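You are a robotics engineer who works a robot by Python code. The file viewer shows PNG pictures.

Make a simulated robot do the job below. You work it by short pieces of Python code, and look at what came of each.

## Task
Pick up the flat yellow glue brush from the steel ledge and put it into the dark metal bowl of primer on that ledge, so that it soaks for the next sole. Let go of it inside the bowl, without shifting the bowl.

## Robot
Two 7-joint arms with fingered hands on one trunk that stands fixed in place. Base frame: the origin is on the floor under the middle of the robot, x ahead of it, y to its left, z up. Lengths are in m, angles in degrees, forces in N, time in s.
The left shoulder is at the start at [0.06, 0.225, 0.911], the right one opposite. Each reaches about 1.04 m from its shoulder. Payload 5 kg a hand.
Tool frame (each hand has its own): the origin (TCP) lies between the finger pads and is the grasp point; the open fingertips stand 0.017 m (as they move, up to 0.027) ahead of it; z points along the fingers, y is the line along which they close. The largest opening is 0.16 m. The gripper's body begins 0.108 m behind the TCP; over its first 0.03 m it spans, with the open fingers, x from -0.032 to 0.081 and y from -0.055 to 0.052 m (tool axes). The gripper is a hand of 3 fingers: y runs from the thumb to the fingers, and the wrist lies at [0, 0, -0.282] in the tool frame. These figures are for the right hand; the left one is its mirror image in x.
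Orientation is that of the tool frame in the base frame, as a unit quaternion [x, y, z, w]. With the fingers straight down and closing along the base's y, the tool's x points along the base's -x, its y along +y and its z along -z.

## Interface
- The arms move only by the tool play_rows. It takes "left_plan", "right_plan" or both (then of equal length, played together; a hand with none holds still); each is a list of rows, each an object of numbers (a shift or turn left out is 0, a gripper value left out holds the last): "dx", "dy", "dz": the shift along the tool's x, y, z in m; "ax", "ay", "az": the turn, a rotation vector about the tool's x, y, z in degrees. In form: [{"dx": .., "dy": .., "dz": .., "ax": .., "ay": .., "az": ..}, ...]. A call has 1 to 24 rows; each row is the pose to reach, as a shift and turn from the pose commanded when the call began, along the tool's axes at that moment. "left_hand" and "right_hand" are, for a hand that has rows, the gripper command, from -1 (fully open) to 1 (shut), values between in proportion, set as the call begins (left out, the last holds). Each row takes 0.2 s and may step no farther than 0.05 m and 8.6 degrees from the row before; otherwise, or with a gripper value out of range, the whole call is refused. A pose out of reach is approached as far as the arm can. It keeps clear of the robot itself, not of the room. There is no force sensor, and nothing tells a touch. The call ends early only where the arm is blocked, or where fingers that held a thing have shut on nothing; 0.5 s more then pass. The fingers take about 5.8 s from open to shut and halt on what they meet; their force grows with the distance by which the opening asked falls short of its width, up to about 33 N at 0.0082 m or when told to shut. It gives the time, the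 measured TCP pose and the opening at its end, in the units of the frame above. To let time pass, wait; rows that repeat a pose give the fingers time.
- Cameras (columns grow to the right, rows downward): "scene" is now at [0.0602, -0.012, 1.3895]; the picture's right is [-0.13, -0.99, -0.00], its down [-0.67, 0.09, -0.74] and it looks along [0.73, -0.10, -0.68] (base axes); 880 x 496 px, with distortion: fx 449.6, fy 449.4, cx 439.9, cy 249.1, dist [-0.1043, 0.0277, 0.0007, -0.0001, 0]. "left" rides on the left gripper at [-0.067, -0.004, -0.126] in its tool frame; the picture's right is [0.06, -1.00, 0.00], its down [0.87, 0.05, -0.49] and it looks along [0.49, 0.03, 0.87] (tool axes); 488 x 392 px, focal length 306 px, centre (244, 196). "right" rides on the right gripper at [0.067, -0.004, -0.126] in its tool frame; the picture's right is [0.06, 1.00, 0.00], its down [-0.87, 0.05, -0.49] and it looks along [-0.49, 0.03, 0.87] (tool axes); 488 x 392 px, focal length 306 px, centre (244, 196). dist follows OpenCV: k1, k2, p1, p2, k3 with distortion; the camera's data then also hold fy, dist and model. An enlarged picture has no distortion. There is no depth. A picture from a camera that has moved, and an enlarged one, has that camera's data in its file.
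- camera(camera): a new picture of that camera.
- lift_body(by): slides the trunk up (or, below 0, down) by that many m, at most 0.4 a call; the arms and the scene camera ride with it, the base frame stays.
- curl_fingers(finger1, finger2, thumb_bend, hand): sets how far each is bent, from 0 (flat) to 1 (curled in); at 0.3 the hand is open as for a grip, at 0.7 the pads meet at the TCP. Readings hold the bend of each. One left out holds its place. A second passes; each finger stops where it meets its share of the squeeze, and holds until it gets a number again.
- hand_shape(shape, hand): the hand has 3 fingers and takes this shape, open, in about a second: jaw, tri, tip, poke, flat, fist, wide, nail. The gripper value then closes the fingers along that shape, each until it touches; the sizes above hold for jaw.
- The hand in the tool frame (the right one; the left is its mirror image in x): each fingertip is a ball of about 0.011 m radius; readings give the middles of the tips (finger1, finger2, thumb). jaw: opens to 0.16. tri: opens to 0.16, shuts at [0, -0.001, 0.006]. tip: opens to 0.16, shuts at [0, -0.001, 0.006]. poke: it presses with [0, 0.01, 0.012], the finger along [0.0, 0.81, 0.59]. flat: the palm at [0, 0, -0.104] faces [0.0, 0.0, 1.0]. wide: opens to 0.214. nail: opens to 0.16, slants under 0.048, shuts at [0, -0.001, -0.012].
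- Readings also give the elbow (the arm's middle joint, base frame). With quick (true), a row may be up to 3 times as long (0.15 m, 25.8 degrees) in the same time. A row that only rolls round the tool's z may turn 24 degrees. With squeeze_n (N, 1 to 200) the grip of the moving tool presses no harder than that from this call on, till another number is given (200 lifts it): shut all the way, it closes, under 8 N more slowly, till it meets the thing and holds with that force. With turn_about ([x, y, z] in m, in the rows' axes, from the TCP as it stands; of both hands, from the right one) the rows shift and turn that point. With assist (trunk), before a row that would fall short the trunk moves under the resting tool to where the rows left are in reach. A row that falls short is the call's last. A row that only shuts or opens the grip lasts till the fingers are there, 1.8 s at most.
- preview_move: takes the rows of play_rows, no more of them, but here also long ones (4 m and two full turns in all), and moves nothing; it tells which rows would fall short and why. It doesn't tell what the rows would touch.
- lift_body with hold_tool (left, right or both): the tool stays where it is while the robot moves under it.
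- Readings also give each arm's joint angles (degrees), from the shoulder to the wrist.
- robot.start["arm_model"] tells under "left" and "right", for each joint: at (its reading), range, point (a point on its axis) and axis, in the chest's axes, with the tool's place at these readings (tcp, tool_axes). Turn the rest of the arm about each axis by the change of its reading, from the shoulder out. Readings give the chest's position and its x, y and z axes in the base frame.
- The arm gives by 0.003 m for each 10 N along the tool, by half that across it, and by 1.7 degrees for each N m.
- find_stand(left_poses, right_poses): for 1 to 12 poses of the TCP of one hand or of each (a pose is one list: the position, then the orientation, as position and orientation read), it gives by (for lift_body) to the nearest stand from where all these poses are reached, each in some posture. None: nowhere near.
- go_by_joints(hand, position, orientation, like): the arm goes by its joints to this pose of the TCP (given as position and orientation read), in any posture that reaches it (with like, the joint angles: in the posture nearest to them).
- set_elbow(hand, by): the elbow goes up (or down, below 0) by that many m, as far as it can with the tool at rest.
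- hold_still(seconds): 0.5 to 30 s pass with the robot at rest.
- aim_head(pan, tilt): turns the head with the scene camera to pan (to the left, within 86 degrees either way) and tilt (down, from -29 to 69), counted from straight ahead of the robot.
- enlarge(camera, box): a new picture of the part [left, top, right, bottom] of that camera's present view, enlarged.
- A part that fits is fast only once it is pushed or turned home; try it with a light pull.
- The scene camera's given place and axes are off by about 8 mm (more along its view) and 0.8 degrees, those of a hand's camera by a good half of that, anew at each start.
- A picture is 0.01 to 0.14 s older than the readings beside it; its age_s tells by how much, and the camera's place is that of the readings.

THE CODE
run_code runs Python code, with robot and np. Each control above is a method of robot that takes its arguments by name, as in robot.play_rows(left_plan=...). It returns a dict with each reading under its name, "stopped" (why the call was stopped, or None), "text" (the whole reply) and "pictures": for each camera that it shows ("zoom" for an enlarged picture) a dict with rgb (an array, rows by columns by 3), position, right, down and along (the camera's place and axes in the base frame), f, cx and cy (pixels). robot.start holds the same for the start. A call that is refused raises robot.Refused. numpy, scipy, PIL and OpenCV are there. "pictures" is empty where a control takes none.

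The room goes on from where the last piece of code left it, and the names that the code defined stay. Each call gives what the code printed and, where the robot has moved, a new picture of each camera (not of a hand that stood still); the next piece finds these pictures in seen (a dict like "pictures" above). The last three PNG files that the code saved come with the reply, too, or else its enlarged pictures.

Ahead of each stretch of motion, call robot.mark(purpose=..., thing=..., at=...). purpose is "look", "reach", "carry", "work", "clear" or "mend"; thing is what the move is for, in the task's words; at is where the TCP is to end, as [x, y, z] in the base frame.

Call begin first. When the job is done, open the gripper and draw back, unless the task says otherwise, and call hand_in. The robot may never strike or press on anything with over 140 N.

Request:
begin()

```text
The code runs in /workdir/runs/start0.
clock: 0.0
left_position: [0.565, 0.0645, 1.148]
left_orientation: [0.0, 1.0, 0.001, 0.0]
left_width: 0.1601
left_shape: jaw
left_bend: [0.3, 0.3, 0.3]
left_fingertips: [[-0.0153, 0.0908, 0.0057], [0.0153, 0.0908, 0.0054], [0.0006, -0.0922, 0.0043]]
left_joint angles: [-39.7, 38.0, -18.7, 36.5, -73.0, 154.2, 45.8]
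left_elbow: [0.2801, 0.1698, 1.2426]
right_position: [0.525, -0.4013, 1.068]
right_orientation: [0.0, 1.0, -0.001, 0.001]
right_width: 0.1597
right_shape: jaw
right_bend: [0.3, 0.3, 0.3]
right_fingertips: [[0.0148, 0.09, 0.0076], [-0.0155, 0.0893, 0.0073], [0.0002, -0.0923, 0.005]]
right_joint angles: [-0.7, 11.9, -3.2, 70.3, -59.9, 119.0, -135.3]
right_elbow: [0.1814, -0.3591, 1.2735]
trunk travel left (down, up): [-0.299, 0.291]
chest position: [-0.0005, 0.0007, 0.9115]
chest axes: [[1.0, -0.0002, -0.0001], [0.0002, 1.0, 0.0001], [0.0001, -0.0001, 1.0]]
head pan, tilt: [-7.5, 42.7]
at 0 s; pictures: scene, right, left
```

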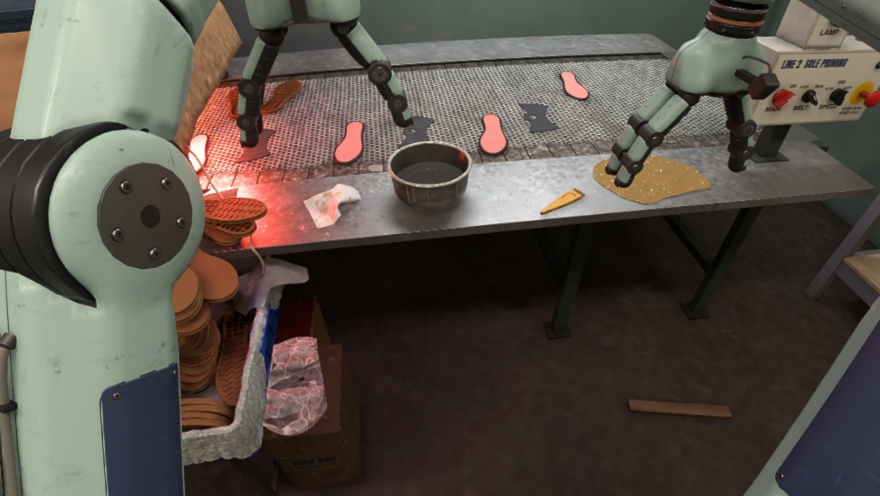

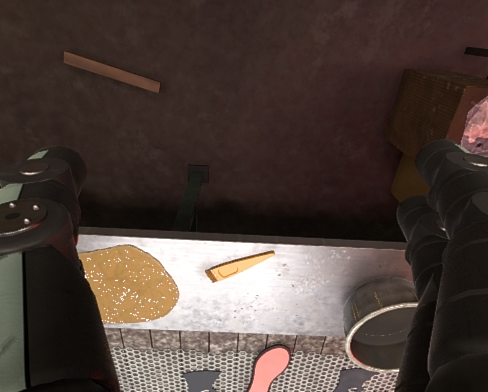

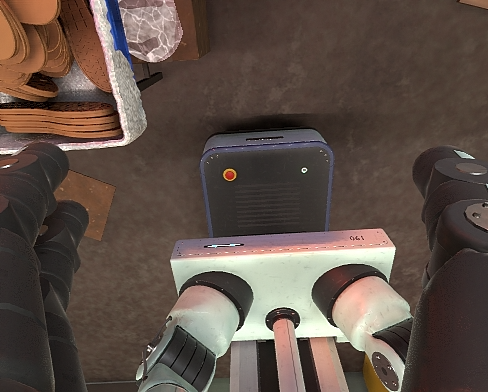

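```python
import json
from PIL import Image
for k,v in robot.start.items():
    if k not in('pictures',): print(k, v if k!='text' else '')
for c,p in robot.start['pictures'].items():
    print(c,{k:v for k,v in p.items() if k!='rgb'})
z1=robot.enlarge(camera='scene',box=[520,170,610,230])['pictures']['zoom']
z2=robot.enlarge(camera='scene',box=[370,125,490,220])['pictures']['zoom']
z3=robot.enlarge(camera='right',box=[190,230,290,300])['pictures']['zoom']
for i,z in enumerate([z1,z2,z3]):
    print({k:v for k,v in z.items() if k!='rgb'},z['rgb'].shape)
    Image.fromarray(z['rgb']).save(f'z{i}.png')
```

```text
stopped None
text 
clock 0.0
left_position [0.565, 0.0645, 1.148]
left_orientation [0.0, 1.0, 0.001, 0.0]
left_width 0.1601
left_shape jaw
left_bend [0.3, 0.3, 0.3]
left_fingertips [[-0.0153, 0.0908, 0.0057], [0.0153, 0.0908, 0.0054], [0.0006, -0.0922, 0.0043]]
left_joint angles [-39.7, 38.0, -18.7, 36.5, -73.0, 154.2, 45.8]
left_elbow [0.2801, 0.1698, 1.2426]
right_position [0.525, -0.4013, 1.068]
right_orientation [0.0, 1.0, -0.001, 0.001]
right_width 0.1597
right_shape jaw
right_bend [0.3, 0.3, 0.3]
right_fingertips [[0.0148, 0.09, 0.0076], [-0.0155, 0.0893, 0.0073], [0.0002, -0.0923, 0.005]]
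right_joint angles [-0.7, 11.9, -3.2, 70.3, -59.9, 119.0, -135.3]
right_elbow [0.1814, -0.3591, 1.2735]
trunk travel left (down, up) [-0.299, 0.291]
chest position [-0.0005, 0.0007, 0.9115]
chest axes [[1.0, -0.0002, -0.0001], [0.0002, 1.0, 0.0001], [0.0001, -0.0001, 1.0]]
head pan, tilt [-7.5, 42.7]
arm_model {'left': {'at': [-39.72, 37.95, -18.67, 36.48, -73.05, 154.21, 45.8], 'range': [[-129.0, 129.0], [-84.0, 118.0], [-147.0, 147.0], [2.0, 147.0], [-164.0, 164.0], [-164.0, 164.0], [-172.0, 172.0]], 'point': [[0.0599, 0.1663, -0.1604], [0.0599, 0.2249, 0.0001], [0.1169, 0.213, 0.1056], [0.2802, 0.169, 0.3335], [0.3621, 0.1428, 0.4166], [0.5648, 0.0641, 0.5189], [0.5649, 0.0641, 0.4489]], 'axis': [[-0.0001, 0.343, 0.9394], [0.6391, 0.7225, -0.2637], [-0.4729, 0.0987, -0.8756], [0.4114, 0.9035, -0.1203], [-0.8435, 0.3273, -0.4259], [-0.6041, 0.621, 0.4994], [-0.0009, 0.0004, 1.0]], 'slides': [False, False, False, False, False, False, False], 'tcp': [0.5651, 0.064, 0.2372], 'tool_axes': [[-1.0, 0.0, -0.0009], [0.0, 1.0, -0.0004], [0.0009, -0.0004, -1.0]]}, 'right': {'at': [-0.67, 11.9, -3.23, 70.29, -59.85, 119.03, -135.29], 'range': [[-129.0, 129.0], [-84.0, 118.0], [-147.0, 147.0], [2.0, 147.0], [-164.0, 164.0], [-164.0, 164.0], [-172.0, 172.0]], 'point': [[0.0599, -0.1662, -0.1603], [0.0599, -0.2247, 0.0001], [0.0848, -0.2649, 0.111], [0.1807, -0.3575, 0.3615], [0.2874, -0.3797, 0.4109], [0.5252, -0.4003, 0.4382], [0.5252, -0.4003, 0.3682]], 'axis': [[0.0001, 0.3428, -0.9394], [-0.0118, 0.9393, 0.3428], [0.2061, -0.3332, 0.9201], [0.0434, 0.9424, 0.3316], [0.9898, -0.0857, 0.1139], [0.6156, 0.609, -0.5001], [0.0002, -0.0001, -1.0]], 'slides': [False, False, False, False, False, False, False], 'tcp': [0.5252, -0.4003, 0.1565], 'tool_axes': [[-1.0, 0.0002, -0.0001], [0.0002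, 1.0, -0.0001], [0.0002, -0.0001, -1.0]]}}
scene {'position': array([ 0.0602, -0.012 ,  1.3895]), 'right': array([-1.308e-01, -9.914e-01, -1.000e-04]), 'down': array([-0.6721,  0.0887, -0.7352]), 'along': array([ 0.7288, -0.0961, -0.6779]), 'f': 449.6, 'cx': 439.9, 'cy': 249.1, 'fy': 449.4, 'dist': array([-1.043e-01,  2.770e-02,  7.000e-04, -1.000e-04,  0.000e+00]), 'model': 'radial', 'age_s': 0.025}
right {'position': array([ 0.4585, -0.4041,  1.1946]), 'right': array([-6.220e-02,  9.981e-01, -4.000e-04]), 'down': array([0.8695, 0.0545, 0.491 ]), 'along': array([ 0.49  ,  0.0302, -0.8711]), 'f': 305.6, 'cx': 244.0, 'cy': 196.0, 'age_s': 0.046}
left {'position': array([0.6318, 0.0594, 1.2743]), 'right': array([-6.160e-02, -9.981e-01, -8.000e-04]), 'down': array([-0.8696,  0.0533,  0.4909]), 'along': array([-0.49  ,  0.0309, -0.8712]), 'f': 305.6, 'cx': 244.0, 'cy': 196.0, 'age_s': 0.036}
{'position': array([ 0.0602, -0.012 ,  1.3895]), 'right': array([-1.308e-01, -9.914e-01, -1.000e-04]), 'down': array([-0.6721,  0.0887, -0.7352]), 'along': array([ 0.7288, -0.0961, -0.6779]), 'f': 3633.4, 'cx': -585.1, 'cy': 652.1, 'age_s': 0.025} (497, 880, 3)
{'position': array([ 0.0602, -0.012 ,  1.3895]), 'right': array([-1.308e-01, -9.914e-01, -1.000e-04]), 'down': array([-0.6721,  0.0887, -0.7352]), 'along': array([ 0.7288, -0.0961, -0.6779]), 'f': 2318.3, 'cx': 491.6, 'cy': 647.5, 'age_s': 0.025} (497, 880, 3)
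{'position': array([ 0.4585, -0.4041,  1.1946]), 'right': array([-6.220e-02,  9.981e-01, -4.000e-04]), 'down': array([0.8695, 0.0545, 0.491 ]), 'along': array([ 0.49  ,  0.0302, -0.8711]), 'f': 1491.5, 'cx': 263.5, 'cy': -140.7, 'age_s': 0.046} (392, 488, 3)
at 0 s; pictures: z0.png, z1.png, z2.png
```

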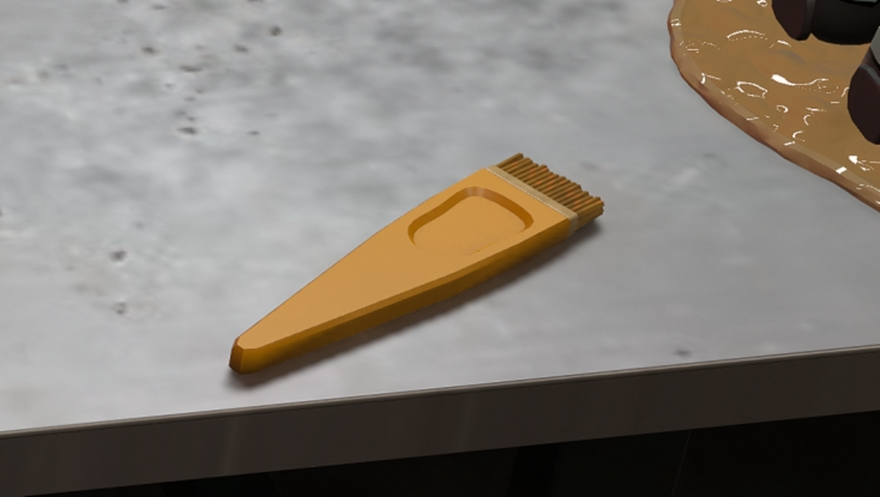

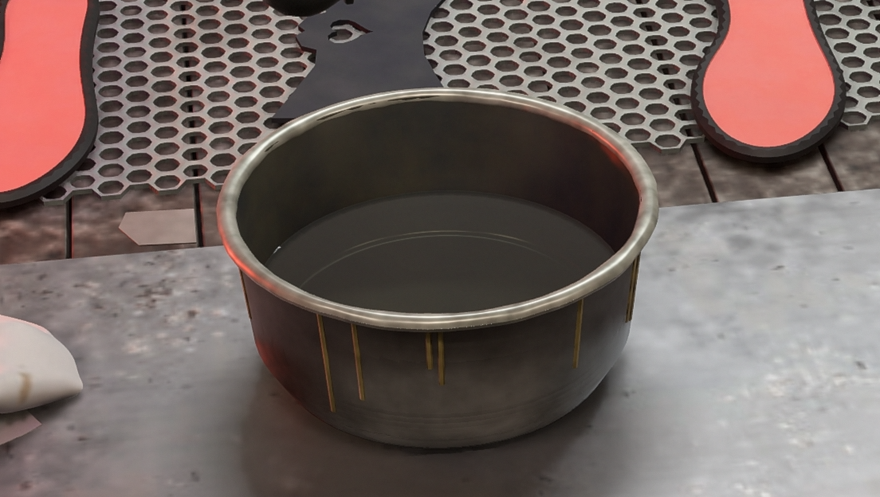

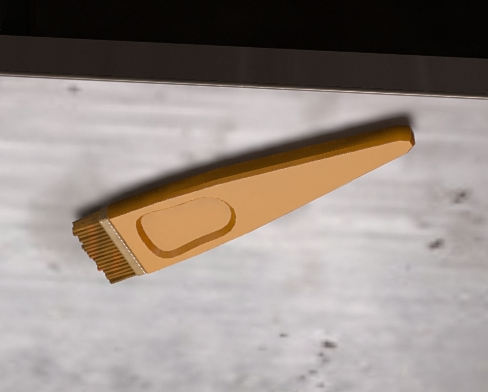

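```python
def ray(p,u,v):
    if 'dist' in p:
        import cv2
        K=np.array([[p['f'],0,p['cx']],[0,p['fy'],p['cy']],[0,0,1]])
        x,y=cv2.undistortPoints(np.array([[[u,v]]],float),K,np.array(p['dist']))[0,0]
    else:
        x=(u-p['cx'])/p['f'];y=(v-p['cy'])/p['f']
    d=np.array(p['along'])+x*np.array(p['right'])+y*np.array(p['down'])
    return np.array(p['position']),d/np.linalg.norm(d)
def tri(*rs):
    A=np.zeros((3,3));b=np.zeros(3)
    for o,d in rs:
        M=np.eye(3)-np.outer(d,d);A+=M;b+=M@o
    P=np.linalg.solve(A,b)
    return P,[round(float(np.linalg.norm(np.cross(P-o,d))),4) for o,d in rs]
def onz(p,u,v,z):
    o,d=ray(p,u,v);return o+d*(z-o[2])/d[2]
def proj(p,P):
    q=np.array(P)-p['position'];zz=q@p['along']
    return np.array([p['cx']+p['f']*(q@p['right'])/zz,p['cy']+p['f']*(q@p['down'])/zz])
np.set_printoptions(precision=4,suppress=True)
for a,b in [((241,343),(412,142)),((487,169),(147,273)),((570,220),(108,218)),((520,154),(111,283)),((603,203),(73,229))]:
    print(tri(ray(z1,*a),ray(z3,*b)))
z4=robot.enlarge(camera='right',box=[330,265,440,385])['pictures']['zoom']
Image.fromarray(z4['rgb']).save('z4.png')
z5=robot.enlarge(camera='scene',box=[360,110,760,270])['pictures']['zoom']
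Image.fromarray(z5['rgb']).save('z5.png')
z6=robot.enlarge(camera='right',box=[70,180,430,392])['pictures']['zoom']
Image.fromarray(z6['rgb']).save('z6.png')
```

```text
(array([ 0.7945, -0.3316,  0.7918]), [0.0002, 0.0002])
(array([ 0.858 , -0.4218,  0.7957]), [0.0, 0.0])
(array([ 0.8323, -0.4364,  0.7954]), [0.0002, 0.0002])
(array([ 0.866 , -0.4349,  0.7939]), [0.0002, 0.0002])
(array([ 0.8391, -0.4488,  0.7949]), [0.0, 0.0])
at 0 s; pictures: z4.png, z5.png, z6.png
```

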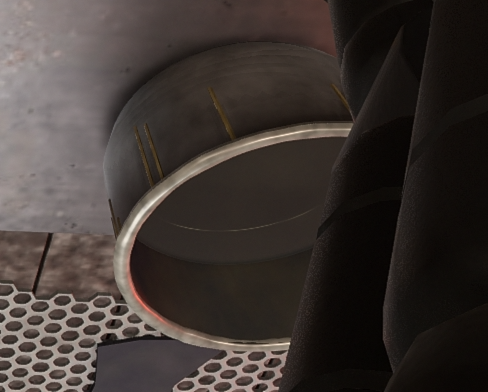

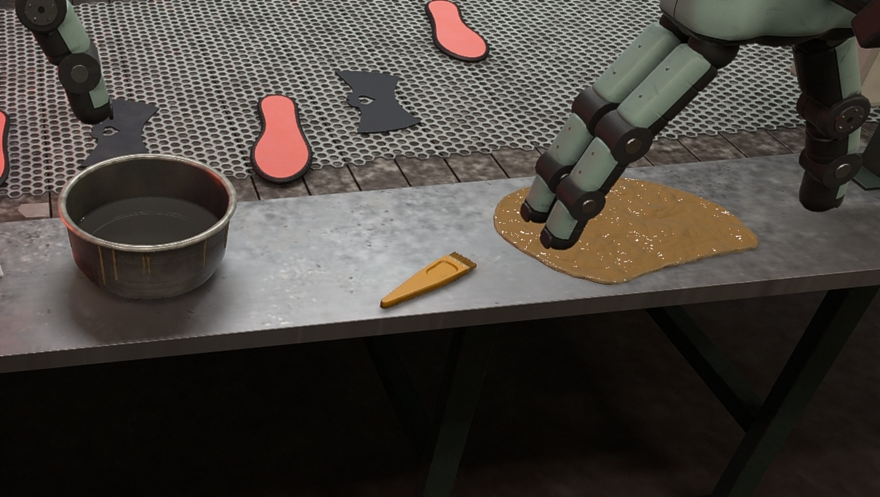

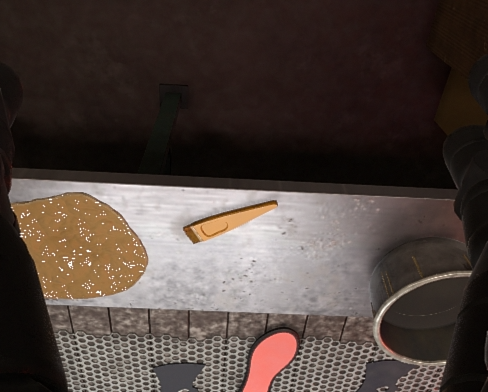

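```python
for a,b in [((683,353),(73,89)),((121,307),(462,194)),((118,257),(437,243))]:
    print(tri(ray(z1,*a),ray(z3,*b)))
from scipy.optimize import least_squares
rs=[(440,94),(340,107),(275,137),(237,177),(226,215),(245,262),(300,298),(370,316),(440,321),(520,309),(590,282),(640,237),(650,200),(635,163),(590,128),(520,102)]
rr=[(345,129),(290,132),(230,148),(180,178),(140,215),(122,258),(133,300),(170,328),(225,343),(275,346)]
def res(x):
    r=[]
    for p,pts in((z2,rs),(z4,rr)):
        for u,v in pts:
            P=onz(p,u,v,x[2]);r.append(np.hypot(*(P[:2]-x[:2]))-x[3])
    return r
s=least_squares(res,[.9,-.1,.85,.08]);print(s.x,np.round(s.fun,4))
# ledge edges
for u,v in[(0,434),(879,345)]:print(onz(z1,u,v,.785))
for u,v in[(0,76),(487,99)]:print(onz(z3,u,v,.785))
```

```text
(array([ 0.7808, -0.4498,  0.7879]), [0.0007, 0.0007])
(array([ 0.826 , -0.3089,  0.7821]), [0.0004, 0.0004])
(array([ 0.8511, -0.315 ,  0.7806]), [0.0001, 0.0001])
[ 0.9212 -0.1018  0.8539  0.0908] [ 0.      0.0004 -0.0005 -0.0012 -0.0001  0.0017  0.0015  0.0002  0.0001
 -0.0013 -0.0011  0.0001  0.001   0.0011 -0.      0.0004 -0.0013 -0.
  0.0009 -0.001  -0.0001  0.0004  0.0006 -0.0006 -0.0014  0.0003]
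[ 0.7737 -0.261   0.785 ]
[ 0.7797 -0.5059  0.785 ]
[ 0.7798 -0.4749  0.785 ]
[ 0.7793 -0.3066  0.785 ]
at 0 s; pictures: none, as the robot has not moved
```

```python
from scipy.spatial.transform import Rotation as Rot
AM=robot.start['arm_model']['right']
def fk(q,full=False):
    pts=[np.array(p,float) for p in AM['point']];ax=[np.array(a,float)/np.linalg.norm(a) for a in AM['axis']]
    R=np.eye(3);t=np.zeros(3);out=[]
    for i in range(7):
        out.append(R@pts[i]+t)
        Ri=Rot.from_rotvec(ax[i]*np.radians(q[i]-AM['at'][i])).as_matrix()
        ti=pts[i]-Ri@pts[i]
        t=R@ti+t;R=R@Ri
    P=R@np.array(AM['tcp'])+t;RR=R@np.array(AM['tool_axes']).T
    return (P,RR,out) if full else (P,RR)
for e in [2,5,10,15,20,25,30,40,50]:
    q=list(AM['at']);q[3]=e;o=fk(q,True)[2];print(e,np.linalg.norm(o[5]-o[1]))
d=np.array([.465,-.885,0]);d/=np.linalg.norm(d)
def Rg(lean,roll=0,d=d):
    z=np.array([0,0,-1.]);x=-d;y=np.cross(z,x)
    R=np.c_[x,y,z]
    return R@Rot.from_euler('y',-lean,degrees=True).as_matrix()@Rot.from_euler('x',-roll,degrees=True).as_matrix()
def pose(P,R):return [float(a) for a in list(P)+list(Rot.from_matrix(R).as_quat())]
G=np.array([.826,-.392,.79])
for lean in [0,5,10,15,20,25,30]:
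    r=robot.find_stand(right_poses=[pose(G,Rg(lean))]);print(lean,Rg(lean)[:,2],r['text'])
# liquid level
ls=[(440,192),(370,201),(310,223),(275,251),(520,201),(580,224),(612,252)]
lr=[(140,240),(190,260),(250,263),(300,254)]
def res2(x):
    r=[]
    for p,pts in((z2,ls),(z4,lr)):
        for u,v in pts:
            P=onz(p,u,v,x[0]);r.append(np.hypot(*(P[:2]-s.x[:2]))-x[1])
    return r
s2=least_squares(res2,[.81,.08]);print(s2.x,s2.fun)
```

```text
2 0.7562802113326997
5 0.757715532354084
10 0.7589580544179294
15 0.7587616424158915
20 0.757126674729281
25 0.7540563012517532
30 0.7495564381855572
40 0.7363056767587832
50 0.7174765659940501
0 [ 0.  0. -1.] by: None
5 [ 0.0405 -0.0772 -0.9962] by: None
10 [ 0.0808 -0.1537 -0.9848] by: None
15 [ 0.1204 -0.2291 -0.9659] by: None
20 [ 0.1591 -0.3028 -0.9397] by: None
25 [ 0.1966 -0.3741 -0.9063] by: 0.1
30 [ 0.2326 -0.4426 -0.866 ] by: 0.1
[0.8071 0.0832] [-0.0007 -0.0014 -0.001  -0.0016  0.      0.0014  0.0011  0.0003 -0.0003
  0.0004  0.0018]
at 0 s; pictures: scene
```

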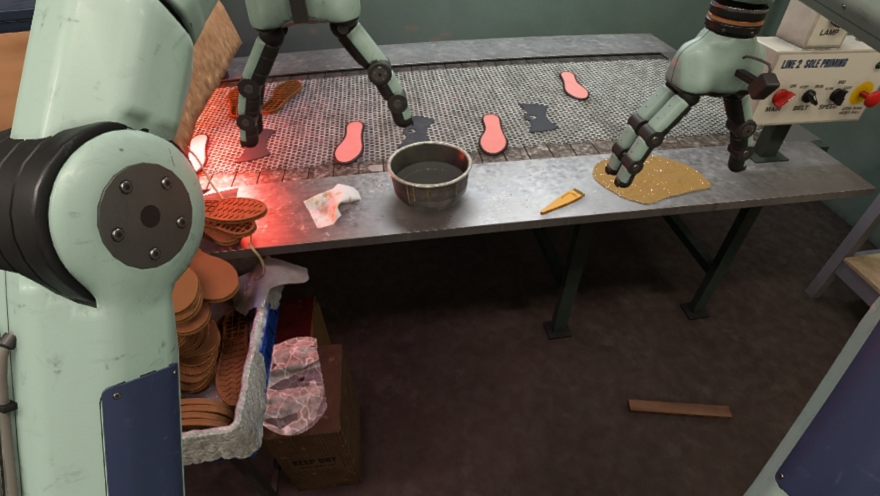

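```python
SH=np.array([.0594,-.224,.9115])
def wd(P,R,by=None):
    W=np.array(P)-.282*R[:,2]
    return (np.hypot(*(W-SH)[:2]),W[2]-SH[2]) if by is None else np.linalg.norm(W-SH-[0,0,by])
for roll in [0,4,8]:
  for lean in [10,14,17,20,22,25]:
    R=Rg(lean,roll)
    r=robot.find_stand(right_poses=[pose(G,R)]);print(roll,lean,np.round(wd(G,R),3),r['text'])
def cur(r):return np.array(r['right_position']),Rot.from_quat(r['right_orientation']).as_matrix()
def row(P0,R0,P,R):
    t=R0.T@(np.array(P)-P0);a=Rot.from_matrix(R0.T@R).as_rotvec(degrees=True)
    return dict(zip(['dx','dy','dz','ax','ay','az'],map(float,list(t)+list(a))))
P0,R0=cur(robot.start)
for lean in [10,15,20,25,30]:
    print(lean,wd(G,Rg(lean),0),robot.preview_move(right_plan=[row(P0,R0,G,Rg(lean))])['text'])
```

```text
0 10 [0.754 0.156] by: None
0 14 [0.743 0.152] by: None
0 17 [0.734 0.148] by: None
0 20 [0.726 0.143] by: None
0 22 [0.721 0.14 ] by: None
0 25 [0.714 0.134] by: 0.1
4 10 [0.739 0.156] by: None
4 14 [0.727 0.151] by: None
4 17 [0.719 0.148] by: 0.1
4 20 [0.71  0.143] by: 0.1
4 22 [0.705 0.139] by: 0.1
4 25 [0.698 0.133] by: 0.1
8 10 [0.724 0.154] by: None
8 14 [0.712 0.149] by: 0.1
8 17 [0.703 0.146] by: 0.1
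8 20 [0.695 0.141] by: 0.1
8 22 [0.69  0.137] by: 0.1
8 25 [0.682 0.132] by: 0.1
10 0.7702039967097843 right hand would fall short: row 1 (row 1: the arm is stretched; short by 0.018 m and 3.0 degrees; the last pose is in reach with the trunk moved by 0.05 m; with assist the robot looks for a place from which the rows are in reach)
right fingertips at the last pose, as now bent (base frame): [[0.899, -0.337, 0.78], [0.913, -0.363, 0.785], [0.745, -0.434, 0.784]]
15 0.7551396558275724 every row is in reach
right fingertips at the last pose, as now bent (base frame): [[0.9, -0.337, 0.778], [0.913, -0.363, 0.786], [0.745, -0.434, 0.784]]
20 0.7404881541116685 every row is in reach
right fingertips at the last pose, as now bent (base frame): [[0.9, -0.338, 0.777], [0.913, -0.363, 0.788], [0.745, -0.435, 0.784]]
25 0.7263892819351013 every row is in reach
right fingertips at the last pose, as now bent (base frame): [[0.9, -0.339, 0.776], [0.913, -0.363, 0.789], [0.745, -0.435, 0.785]]
30 0.7129862163523968 every row is in reach
right fingertips at the last pose, as now bent (base frame): [[0.901, -0.34, 0.776], [0.913, -0.363, 0.79], [0.745, -0.436, 0.785]]
at 0 s; pictures: scene
```

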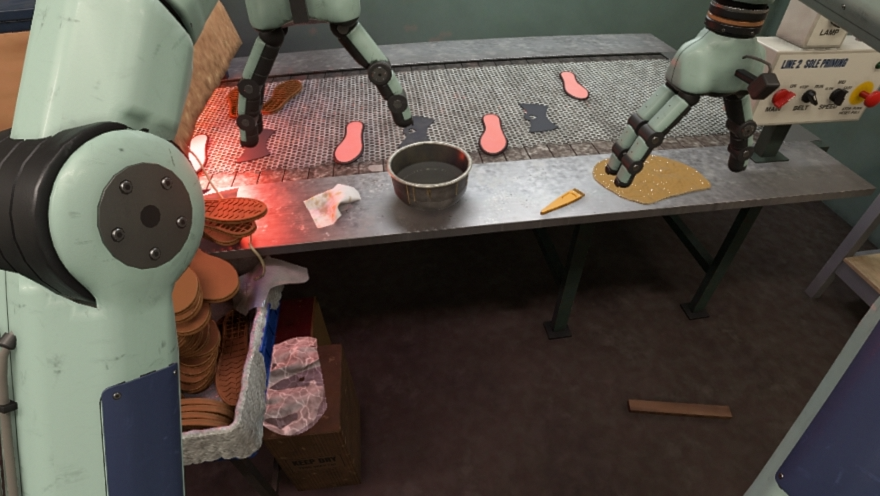

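```python
robot.mark(purpose='reach',thing='flat yellow glue brush',at=[.826,-.392,.795])
r=robot.hand_shape(shape='nail',hand='right');print(r['text'])
```

```text
clock: 0.9
left_position: [0.565, 0.0646, 1.148]
left_orientation: [0.0, 1.0, 0.001, 0.0]
left_width: 0.1601
left_shape: jaw
left_bend: [0.3, 0.3, 0.3]
left_fingertips: [[-0.0153, 0.0908, 0.0057], [0.0153, 0.0908, 0.0054], [0.0006, -0.0922, 0.0043]]
left_joint angles: [-39.7, 38.0, -18.7, 36.5, -73.0, 154.2, 45.8]
left_elbow: [0.2801, 0.1698, 1.2426]
right_position: [0.5251, -0.4012, 1.0681]
right_orientation: [0.0, 1.0, -0.001, 0.001]
right_width: 0.1597
right_shape: nail
right_bend: [0.3, 0.3, 0.3]
right_fingertips: [[0.0148, 0.09, 0.0076], [-0.0155, 0.0893, 0.0073], [0.0002, -0.0923, 0.005]]
right_joint angles: [-0.7, 11.9, -3.2, 70.3, -59.9, 119.0, -135.3]
right_elbow: [0.1814, -0.3591, 1.2735]
trunk travel left (down, up): [-0.299, 0.291]
chest position: [-0.0005, 0.0007, 0.9115]
chest axes: [[1.0, 0.0001, -0.0001], [-0.0001, 1.0, 0.0001], [0.0001, -0.0001, 1.0]]
head pan, tilt: [-7.5, 42.7]
at 1 s; pictures: scene
```

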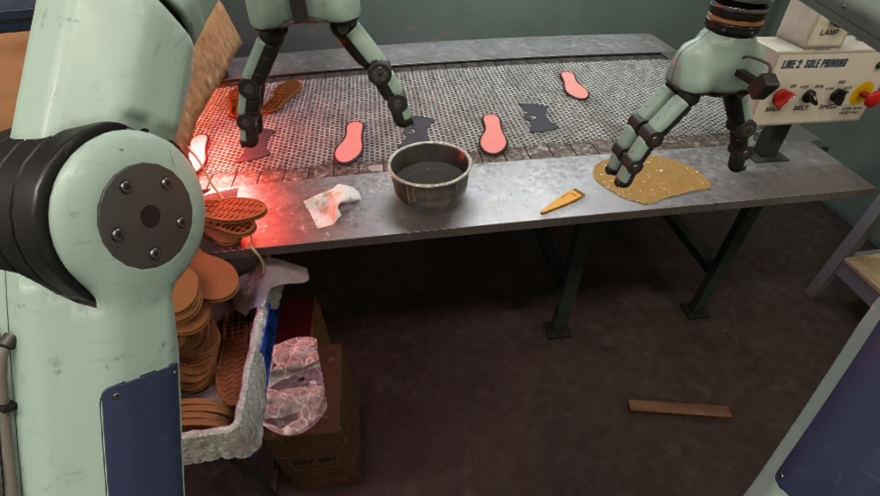

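```python
from scipy.spatial.transform import Slerp
def show(r):
    print('stopped',r['stopped'],'t',r['clock'])
    for k in r:
        if k.startswith('right_') or k=='chest position':print(' ',k,r[k])
def ease(n):
    t=np.arange(1,n+1)/n;return 0.5*t+0.5*(3*t*t-2*t**3)
def line(P0,R0,P1,R1,n):
    sl=Slerp([0,1],Rot.from_matrix([R0,R1]))
    return [row(P0,R0,P0+(np.array(P1)-P0)*t,sl(min(t,1)).as_matrix()) for t in ease(n)]
r=robot.lift_body(by=.17,hold_tool='right');show(r)
P0,R0=cur(r)
P1=G+[-.004,.004,.065];R1=Rg(14)
rows=line(P0,R0,P1,R1,12)
pv=robot.preview_move(right_plan=rows)['text'];print(pv)
if 'every row is in reach' in pv:
    r=robot.play_rows(right_plan=rows,right_hand=.475);show(r);PC,RC=P1,R1
```

```text
stopped None t 4.0
  right_position [0.5253, -0.4003, 1.0668]
  right_orientation [0.0, 1.0, -0.001, 0.001]
  right_width 0.1597
  right_shape nail
  right_bend [0.3, 0.3, 0.3]
  right_fingertips [[0.015, 0.09, 0.0071], [-0.0155, 0.0893, 0.0073], [0.0002, -0.0923, 0.005]]
  right_joint angles [5.9, 12.3, -3.7, 95.8, -44.0, 82.6, -116.4]
  right_elbow [0.1839, -0.3725, 1.4368]
  chest position [-0.0006, -0.0009, 1.0813]
every row is in reach
right fingertips at the last pose, as now bent (base frame): [[0.895, -0.334, 0.846], [0.909, -0.36, 0.852], [0.741, -0.432, 0.851]]
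stopped None t 6.8
  right_position [0.8202, -0.3867, 0.856]
  right_orientation [0.514, 0.849, -0.063, 0.103]
  right_width 0.038
  right_shape nail
  right_bend [0.66, 0.66, 0.5]
  right_fingertips [[0.0143, 0.028, -0.0133], [-0.0157, 0.0282, -0.0131], [0.0001, -0.0322, -0.0125]]
  right_joint angles [1.4, 66.3, -15.8, 38.8, -40.4, 77.8, -51.1]
  right_elbow [0.4421, -0.2841, 1.1932]
  chest position [-0.0008, -0.0007, 1.0813]
at 7 s; pictures: scene, right, left
```

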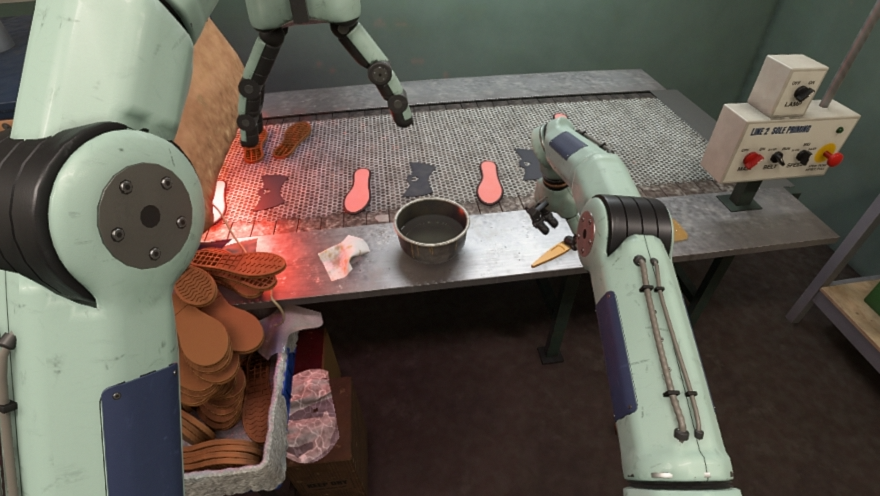

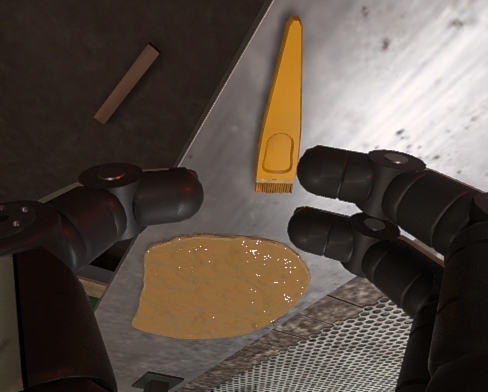

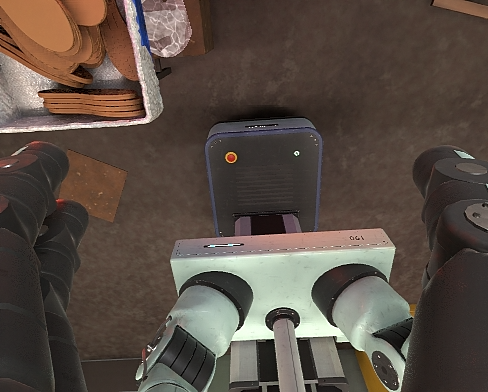

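```python
h1=seen['right'];sc1=seen['scene']
z7=robot.enlarge(camera='right',box=[230,120,330,200])['pictures']['zoom']
z8=robot.enlarge(camera='right',box=[260,0,400,100])['pictures']['zoom']
z9=robot.enlarge(camera='scene',box=[500,190,620,280])['pictures']['zoom']
for n,z in(('z7',z7),('z8',z8)):
    Image.fromarray(z['rgb']).resize((976,784),Image.LANCZOS).save(n+'.png')
Image.fromarray(z9['rgb']).save('z9.png')
print({k:v for k,v in h1.items() if k!='rgb'})
Pm,Rm=cur(r)
for t in r['right_fingertips']:print(Pm+Rm@t,proj(h1,Pm+Rm@t),proj(z9,Pm+Rm@t))
```

```text
{'position': array([ 0.7717, -0.305 ,  0.9612]), 'right': array([ 0.8564,  0.5161, -0.0166]), 'down': array([ 0.385 , -0.6169,  0.6865]), 'along': array([ 0.344 , -0.5943, -0.7269]), 'f': 305.6, 'cx': 244.0, 'cy': 196.0, 'age_s': 0.025}
[ 0.8371 -0.3586  0.8655] [317.8362 177.5392] [330.9811 229.8985]
[ 0.8508 -0.3843  0.8725] [306.2177 236.6662] [380.7623 192.951 ]
[ 0.7902 -0.3989  0.8681] [170.966  198.7542] [456.3085 287.8578]
at 7 s; pictures: z7.png, z8.png, z9.png
```

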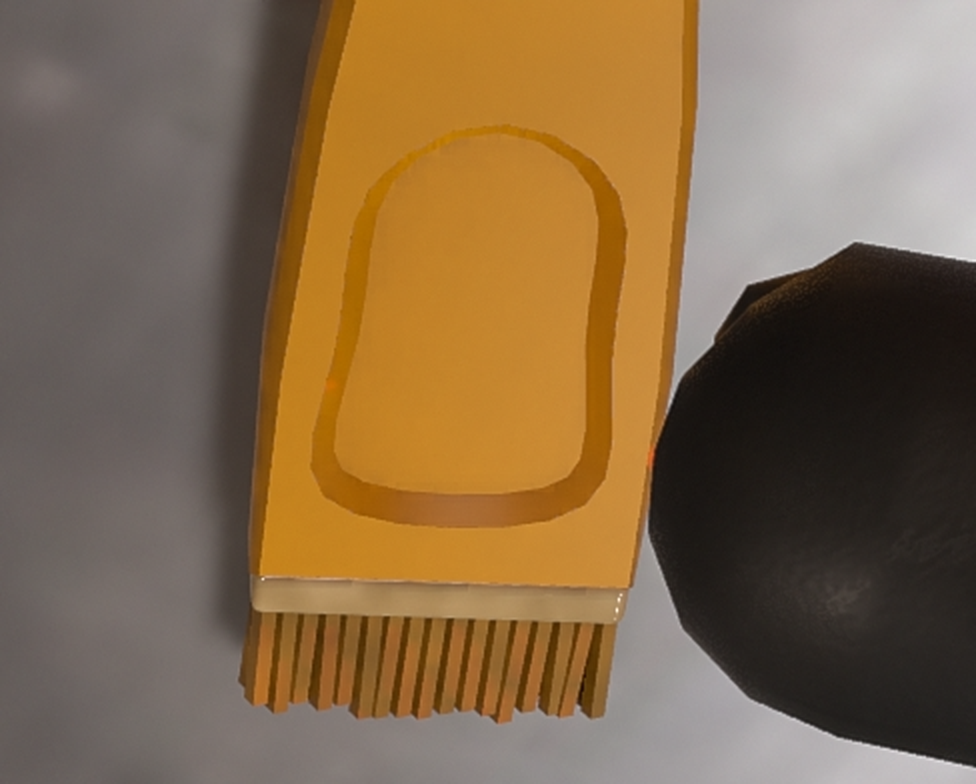

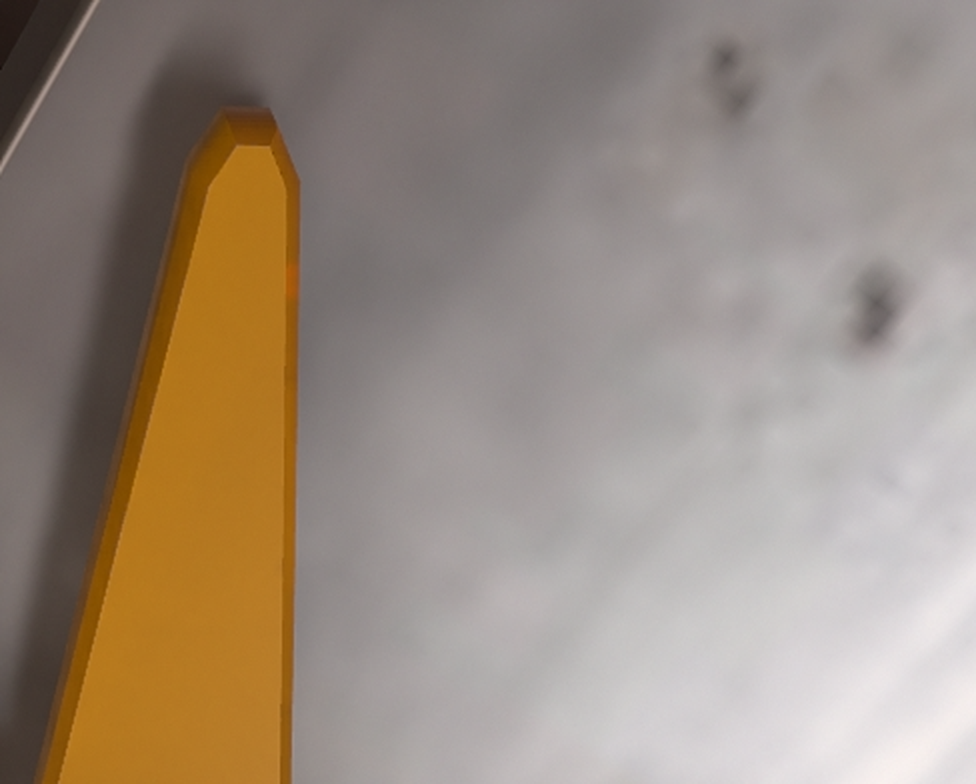

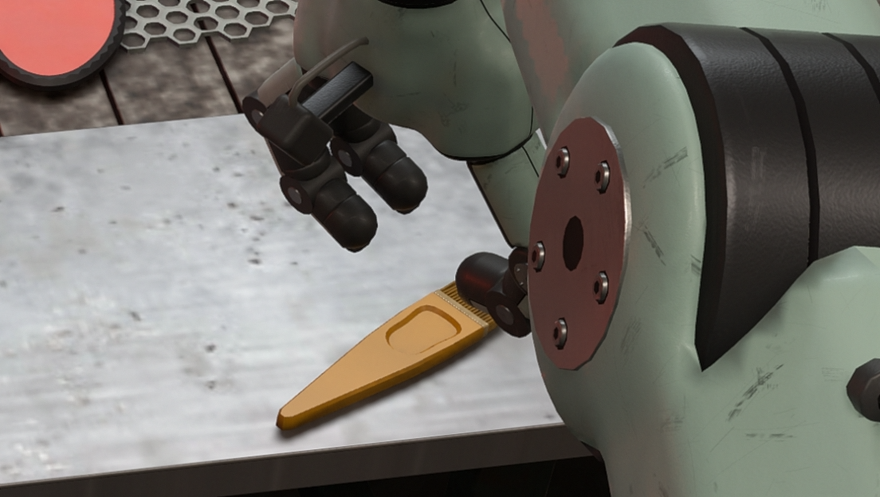

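```python
z10=robot.enlarge(camera='right',box=[140,120,360,280])['pictures']['zoom']
import cv2
def ov(z,name,scale=2,balls=(),pts=()):
    im=np.array(Image.fromarray(z['rgb']).resize((z['rgb'].shape[1]*scale,z['rgb'].shape[0]*scale),Image.LANCZOS))
    im=(255*(im/255.)**.6).astype(np.uint8)
    for P in balls:
        u=proj(z,P)*scale;rad=.011*z['f']/((P-z['position'])@z['along'])*scale
        cv2.circle(im,(int(u[0]),int(u[1])),int(rad),(0,255,0),1);print(name,u,rad)
    for P in pts:
        u=proj(z,P)*scale;cv2.circle(im,(int(u[0]),int(u[1])),2,(255,0,255),-1)
    Image.fromarray(im).save(name+'.png')
tips1=[Pm+Rm@t for t in r['right_fingertips']]
ov(z10,'z10',2,tips1)
z11=robot.enlarge(camera='scene',box=[525,205,590,255])['pictures']['zoom']
ov(z11,'z11',1,tips1)
```

```text
z10 [789.024  292.2862] 120.34038833453586
z10 [737.4707 554.6431] 107.40096337610656
z10 [137.3354 386.4207] 114.9066131142878
z11 [273.6679 262.9134] 45.347310107990666
z11 [363.6959 196.0948] 45.022481119264974
z11 [500.3194 367.7314] 46.75015744969606
at 7 s; pictures: z10.png, z11.png
```

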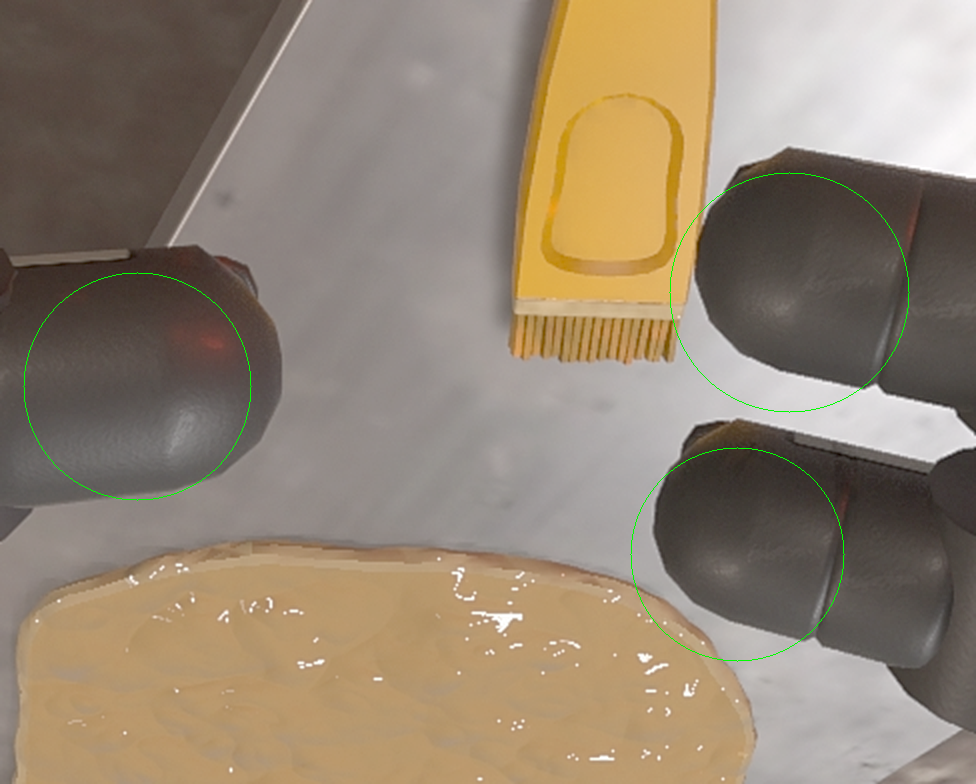

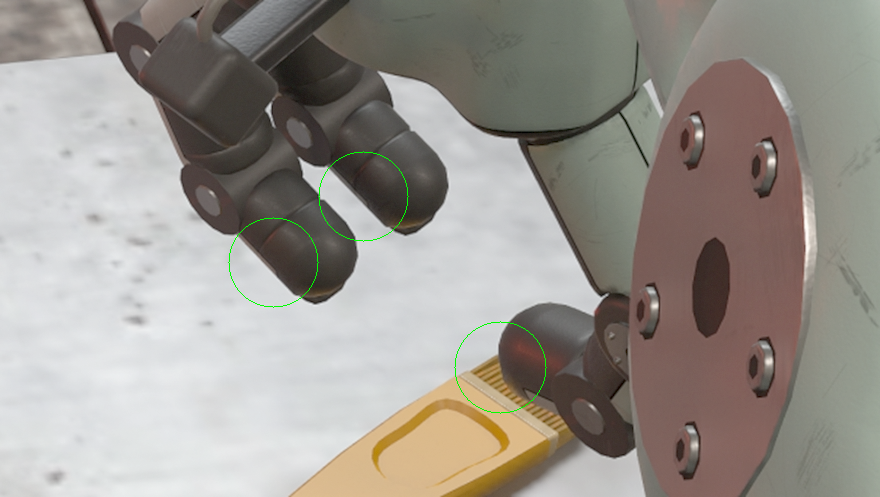

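```python
def corr(p,e):
    A=np.c_[p['right'],p['down'],p['along']]
    A2=A@Rot.from_rotvec(e[3:]).as_matrix()
    q=dict(p);q['position']=p['position']+A@e[:3];q['right'],q['down'],q['along']=A2.T
    return q
S,H=0,1
obs={
'tip':[(S,z1,(239,343)),(H,z3,(412,144)),(H,z8,(254/2,146/2)),(S,z9,(282,413))],
'ferF':[(S,z1,(487,169)),(H,z3,(147,273)),(H,z7,(630/2,587/2)),(S,z9,(433,292))],
'ferN':[(S,z1,(569,219)),(H,z3,(108,218)),(H,z7,(261/2,575/2)),(S,z9,(484,326))],
'sp0':[(S,z1,(683,353)),(H,z3,(73,89)),(H,z10,(223/2,198/2))],
'sp1':[(S,z1,(121,307)),(H,z3,(462,194)),(H,z8,(732/2,77/2)),(S,z9,(213,385))],
'sp2':[(S,z1,(118,257)),(H,z3,(436,244)),(H,z8,(876/2,309/2)),(S,z9,(210,351))],
}
known=[(H,z10,(405,131.5),tips1[0]),(H,z10,(378.5,262.5),tips1[1]),(H,z10,(80,186),tips1[2]),
(S,z11,(313,254),tips1[0]),(S,z11,(404,186),tips1[1]),(S,z11,(547,351),tips1[2])]
def solve():
    names=list(obs)
    x0=np.r_[np.zeros(12),np.concatenate([tri(*[ray(p,*uv) for c,p,uv in obs[n]])[0] for n in names])]
    def f(x):
        e=[x[:6],x[6:12]];o=[]
        o+=list(e[0]/[.006,.006,.009,.01,.01,.01])+list(e[1]/[.003,.003,.005,.006,.006,.006])
        for i,n in enumerate(names):
            P=x[12+3*i:15+3*i]
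            for c,p,uv in obs[n]:
                q=corr(p,e[c]);dist=(P-q['position'])@q['along']
                o+=list((proj(q,P)-uv)/p['f']*dist/.0008)
        for c,p,uv,P in known:
            q=corr(p,e[c]);dist=(P-q['position'])@q['along']
            o+=list((proj(q,P)-uv)/p['f']*dist/.001)
        zs=[x[14+3*i] for i,n in enumerate(names) if n.startswith('sp')]
        o+=list((zs-np.mean(zs))/.0005)
        return np.array(o)
    so=least_squares(f,x0);sd=np.sqrt(np.diag(np.linalg.inv(so.jac.T@so.jac)))
    print(so.cost,so.x[:6],so.x[6:12])
    pts={n:so.x[12+3*i:15+3*i] for i,n in enumerate(names)}
    for i,n in enumerate(names):print(n,pts[n],sd[12+3*i:15+3*i])
    return so.x[:6],so.x[6:12],pts
eS,eH,pts=solve()
fer=(pts['ferF']+pts['ferN'])/2;dd=fer-pts['tip'];print(dd,np.linalg.norm(dd),np.degrees(np.arctan2(dd[1],dd[0])))
def res(x):
    o=[]
    for p,pp in((corr(z2,eS),rs),(corr(z4,eH),rr)):
        for u,v in pp:
            P=onz(p,u,v,x[2]);o.append(np.hypot(*(P[:2]-x[:2]))-x[3])
    return o
s=least_squares(res,[.9,-.1,.85,.08]);print('bowl',s.x,np.abs(s.fun).max())
```

```text
9.213872943773097 [-0.0012 -0.0009 -0.0029 -0.0001 -0.009   0.0144] [-0.0015  0.0022 -0.0027 -0.0009 -0.0046  0.006 ]
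tip [ 0.8168 -0.332   0.7719] [0.0013 0.0008 0.0016]
ferF [ 0.8884 -0.4284  0.7699] [0.0015 0.0011 0.0018]
ferN [ 0.8609 -0.4436  0.7699] [0.0013 0.001  0.0016]
sp0 [ 0.8057 -0.4572  0.7616] [0.001  0.0009 0.0013]
sp1 [ 0.8497 -0.309   0.7617] [0.0014 0.0009 0.0014]
sp2 [ 0.8744 -0.3153  0.7614] [0.0014 0.0009 0.0014]
[ 0.0578 -0.104  -0.0021] 0.1189916376899915 -60.916138751115135
bowl [ 0.9435 -0.096   0.8431  0.0935] 0.0024002776844885693
at 7 s; pictures: none, as the robot has not moved
```

```python
for n in obs:
    hs=[ray(p,*uv) for c,p,uv in obs[n] if c==H];ss=[ray(p,*uv) for c,p,uv in obs[n] if c==S]
    hc=[ray(corr(p,eH),*uv) for c,p,uv in obs[n] if c==H];sc=[ray(corr(p,eS),*uv) for c,p,uv in obs[n] if c==S]
    print(n,'hand',tri(*hs),tri(*hc))
    if len(ss)>1:print('   scene',tri(*ss),tri(*sc))
SH=np.array([.0591,-.2254,1.0813])
d=np.array([dd[0],dd[1],0]);d/=np.linalg.norm(d)
hc=corr(h1,eH)
# outline in brush coordinates
nrm=np.array([-d[1],d[0],0])
def bc(P):return np.array([(P-pts['tip'])@d,(P-pts['tip'])@nrm])
for z,pp in((z7,[(325,0),(700,0),(283,220),(686,220),(262,360),(675,360),(250,570),(636,570),(240,705),(606,715)]),(z8,[(245,107),(188,160),(301,180),(42,780),(292,780)])):
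    for u,v in pp:print(bc(onz(corr(z,eH),u/2,v/2,.767)))
for sgr in(.07,.08):
  Gs=pts['tip']+d*sgr;Gs[2]=.765
  for roll in(0,4,8,12):
    print(sgr,roll,[(L,round(wd(Gs,Rg(L,roll,d),0),3)) for L in(5,8,11,14,17,20)])
zb=robot.enlarge(camera='scene',box=[375,185,490,275])['pictures']['zoom'];Image.fromarray(zb['rgb']).save('zb.png')
zc=robot.enlarge(camera='scene',box=[520,235,580,275])['pictures']['zoom'];Image.fromarray(zc['rgb']).save('zc.png')
```

```text
tip hand (array([ 0.8171, -0.3292,  0.7674]), [0.0024, 0.0024]) (array([ 0.8167, -0.332 ,  0.7718]), [0.0002, 0.0002])
   scene (array([ 0.8235, -0.3451,  0.768 ]), [0.0014, 0.0014]) (array([ 0.8197, -0.3331,  0.7694]), [0.0, 0.0])
ferF hand (array([ 0.8873, -0.4237,  0.7684]), [0.0015, 0.0015]) (array([ 0.8885, -0.4282,  0.7698]), [0.0002, 0.0002])
   scene (array([ 0.8957, -0.4422,  0.7674]), [0.0009, 0.0009]) (array([ 0.8909, -0.4299,  0.7677]), [0.0004, 0.0004])
ferN hand (array([ 0.8606, -0.4394,  0.7676]), [0.0016, 0.0016]) (array([ 0.8609, -0.4435,  0.7696]), [0.0002, 0.0002])
   scene (array([ 0.8724, -0.4598,  0.7642]), [0.0014, 0.0014]) (array([ 0.8674, -0.4472,  0.7644]), [0.0001, 0.0001])
sp0 hand (array([ 0.8062, -0.4538,  0.7589]), [0.0016, 0.0016]) (array([ 0.8055, -0.4571,  0.762 ]), [0.0004, 0.0004])
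sp1 hand (array([ 0.8508, -0.3054,  0.7555]), [0.0029, 0.0029]) (array([ 0.8503, -0.3086,  0.7603]), [0.0007, 0.0007])
   scene (array([ 0.8532, -0.321 ,  0.7606]), [0.0017, 0.0017]) (array([ 0.8499, -0.3093,  0.762 ]), [0.0003, 0.0003])
sp2 hand (array([ 0.8736, -0.3124,  0.7593]), [0.0022, 0.0022]) (array([ 0.8738, -0.3157,  0.7629]), [0.0001, 0.0001])
   scene (array([ 0.874 , -0.3253,  0.7625]), [0.0013, 0.0013]) (array([ 0.8707, -0.3136,  0.7639]), [0.0001, 0.0001])
[ 0.0653 -0.014 ]
[0.0643 0.0136]
[ 0.0846 -0.0159]
[0.0834 0.0155]
[ 0.098  -0.0168]
[0.0968 0.0166]
[ 0.1203 -0.0166]
[0.119  0.0166]
[ 0.1362 -0.0166]
[0.1361 0.0164]
[-0.0015 -0.0005]
[ 0.0025 -0.0047]
[0.0037 0.0049]
[ 0.059  -0.0125]
[0.0581 0.0127]
0.07 0 [(5, np.float64(0.794)), (8, np.float64(0.785)), (11, np.float64(0.776)), (14, np.float64(0.767)), (17, np.float64(0.759)), (20, np.float64(0.751))]
0.07 4 [(5, np.float64(0.779)), (8, np.float64(0.77)), (11, np.float64(0.761)), (14, np.float64(0.752)), (17, np.float64(0.744)), (20, np.float64(0.736))]
0.07 8 [(5, np.float64(0.765)), (8, np.float64(0.755)), (11, np.float64(0.746)), (14, np.float64(0.737)), (17, np.float64(0.729)), (20, np.float64(0.72))]
0.07 12 [(5, np.float64(0.751)), (8, np.float64(0.741)), (11, np.float64(0.732)), (14, np.float64(0.723)), (17, np.float64(0.714)), (20, np.float64(0.706))]
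0.08 0 [(5, np.float64(0.801)), (8, np.float64(0.791)), (11, np.float64(0.782)), (14, np.float64(0.774)), (17, np.float64(0.765)), (20, np.float64(0.757))]
0.08 4 [(5, np.float64(0.786)), (8, np.float64(0.776)), (11, np.float64(0.767)), (14, np.float64(0.758)), (17, np.float64(0.75)), (20, np.float64(0.742))]
0.08 8 [(5, np.float64(0.771)), (8, np.float64(0.762)), (11, np.float64(0.752)), (14, np.float64(0.744)), (17, np.float64(0.735)), (20, np.float64(0.727))]
0.08 12 [(5, np.float64(0.758)), (8, np.float64(0.748)), (11, np.float64(0.739)), (14, np.float64(0.729)), (17, np.float64(0.721)), (20, np.float64(0.712))]
at 7 s; pictures: zb.png, zc.png
```

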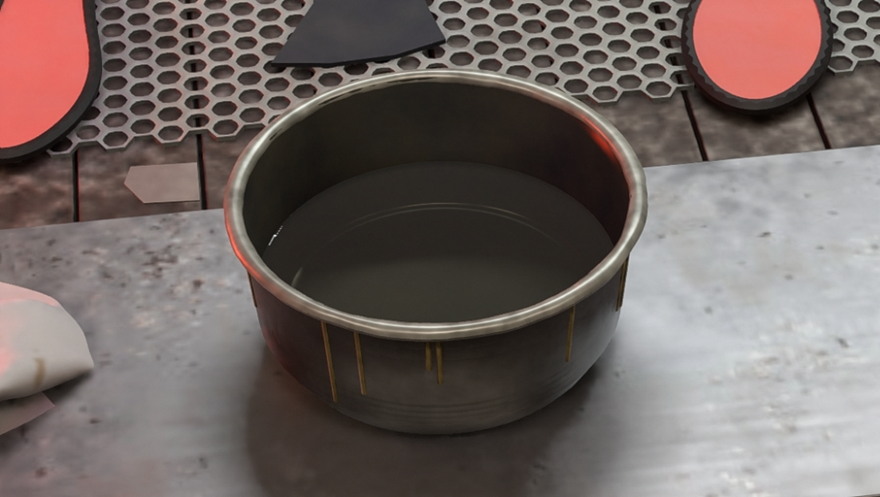

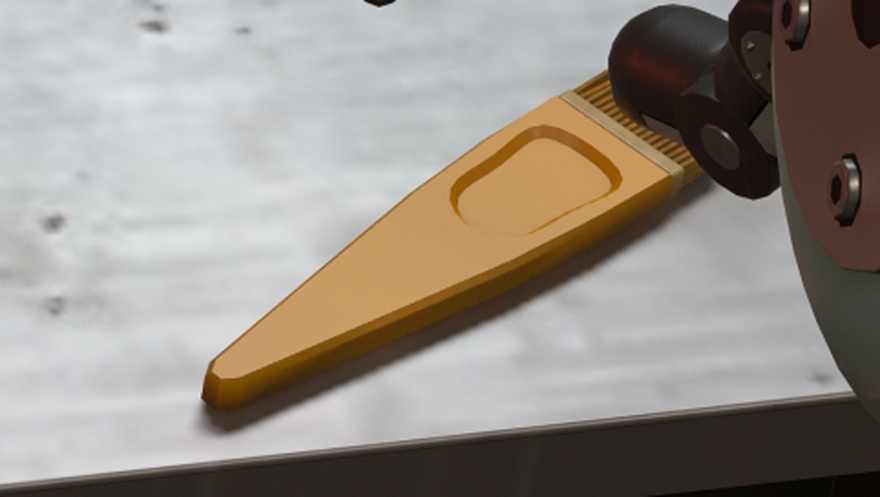

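```python
za=robot.enlarge(camera='right',box=[135,155,215,225])['pictures']['zoom']
zd=robot.enlarge(camera='right',box=[280,135,370,255])['pictures']['zoom']
ze=robot.enlarge(camera='scene',box=[535,212,580,250])['pictures']['zoom']
ov(corr(za,eH),'za',2,tips1[2:]);ov(corr(zd,eH),'zd',2,tips1[:2]);ov(corr(ze,eS),'ze',1,tips1)
```

```text
za [514.9641 434.8978] 283.91280713763206
zd [463.8832 241.3689] 173.66438010072986
zd [390.0163 624.5484] 155.2912536488017
ze [277.4145 239.3395] 59.68912397632403
ze [394.8831 149.5823] 59.27367721930161
ze [578.54   373.0896] 61.558958638524615
at 7 s; pictures: za.png, zd.png, ze.png
```

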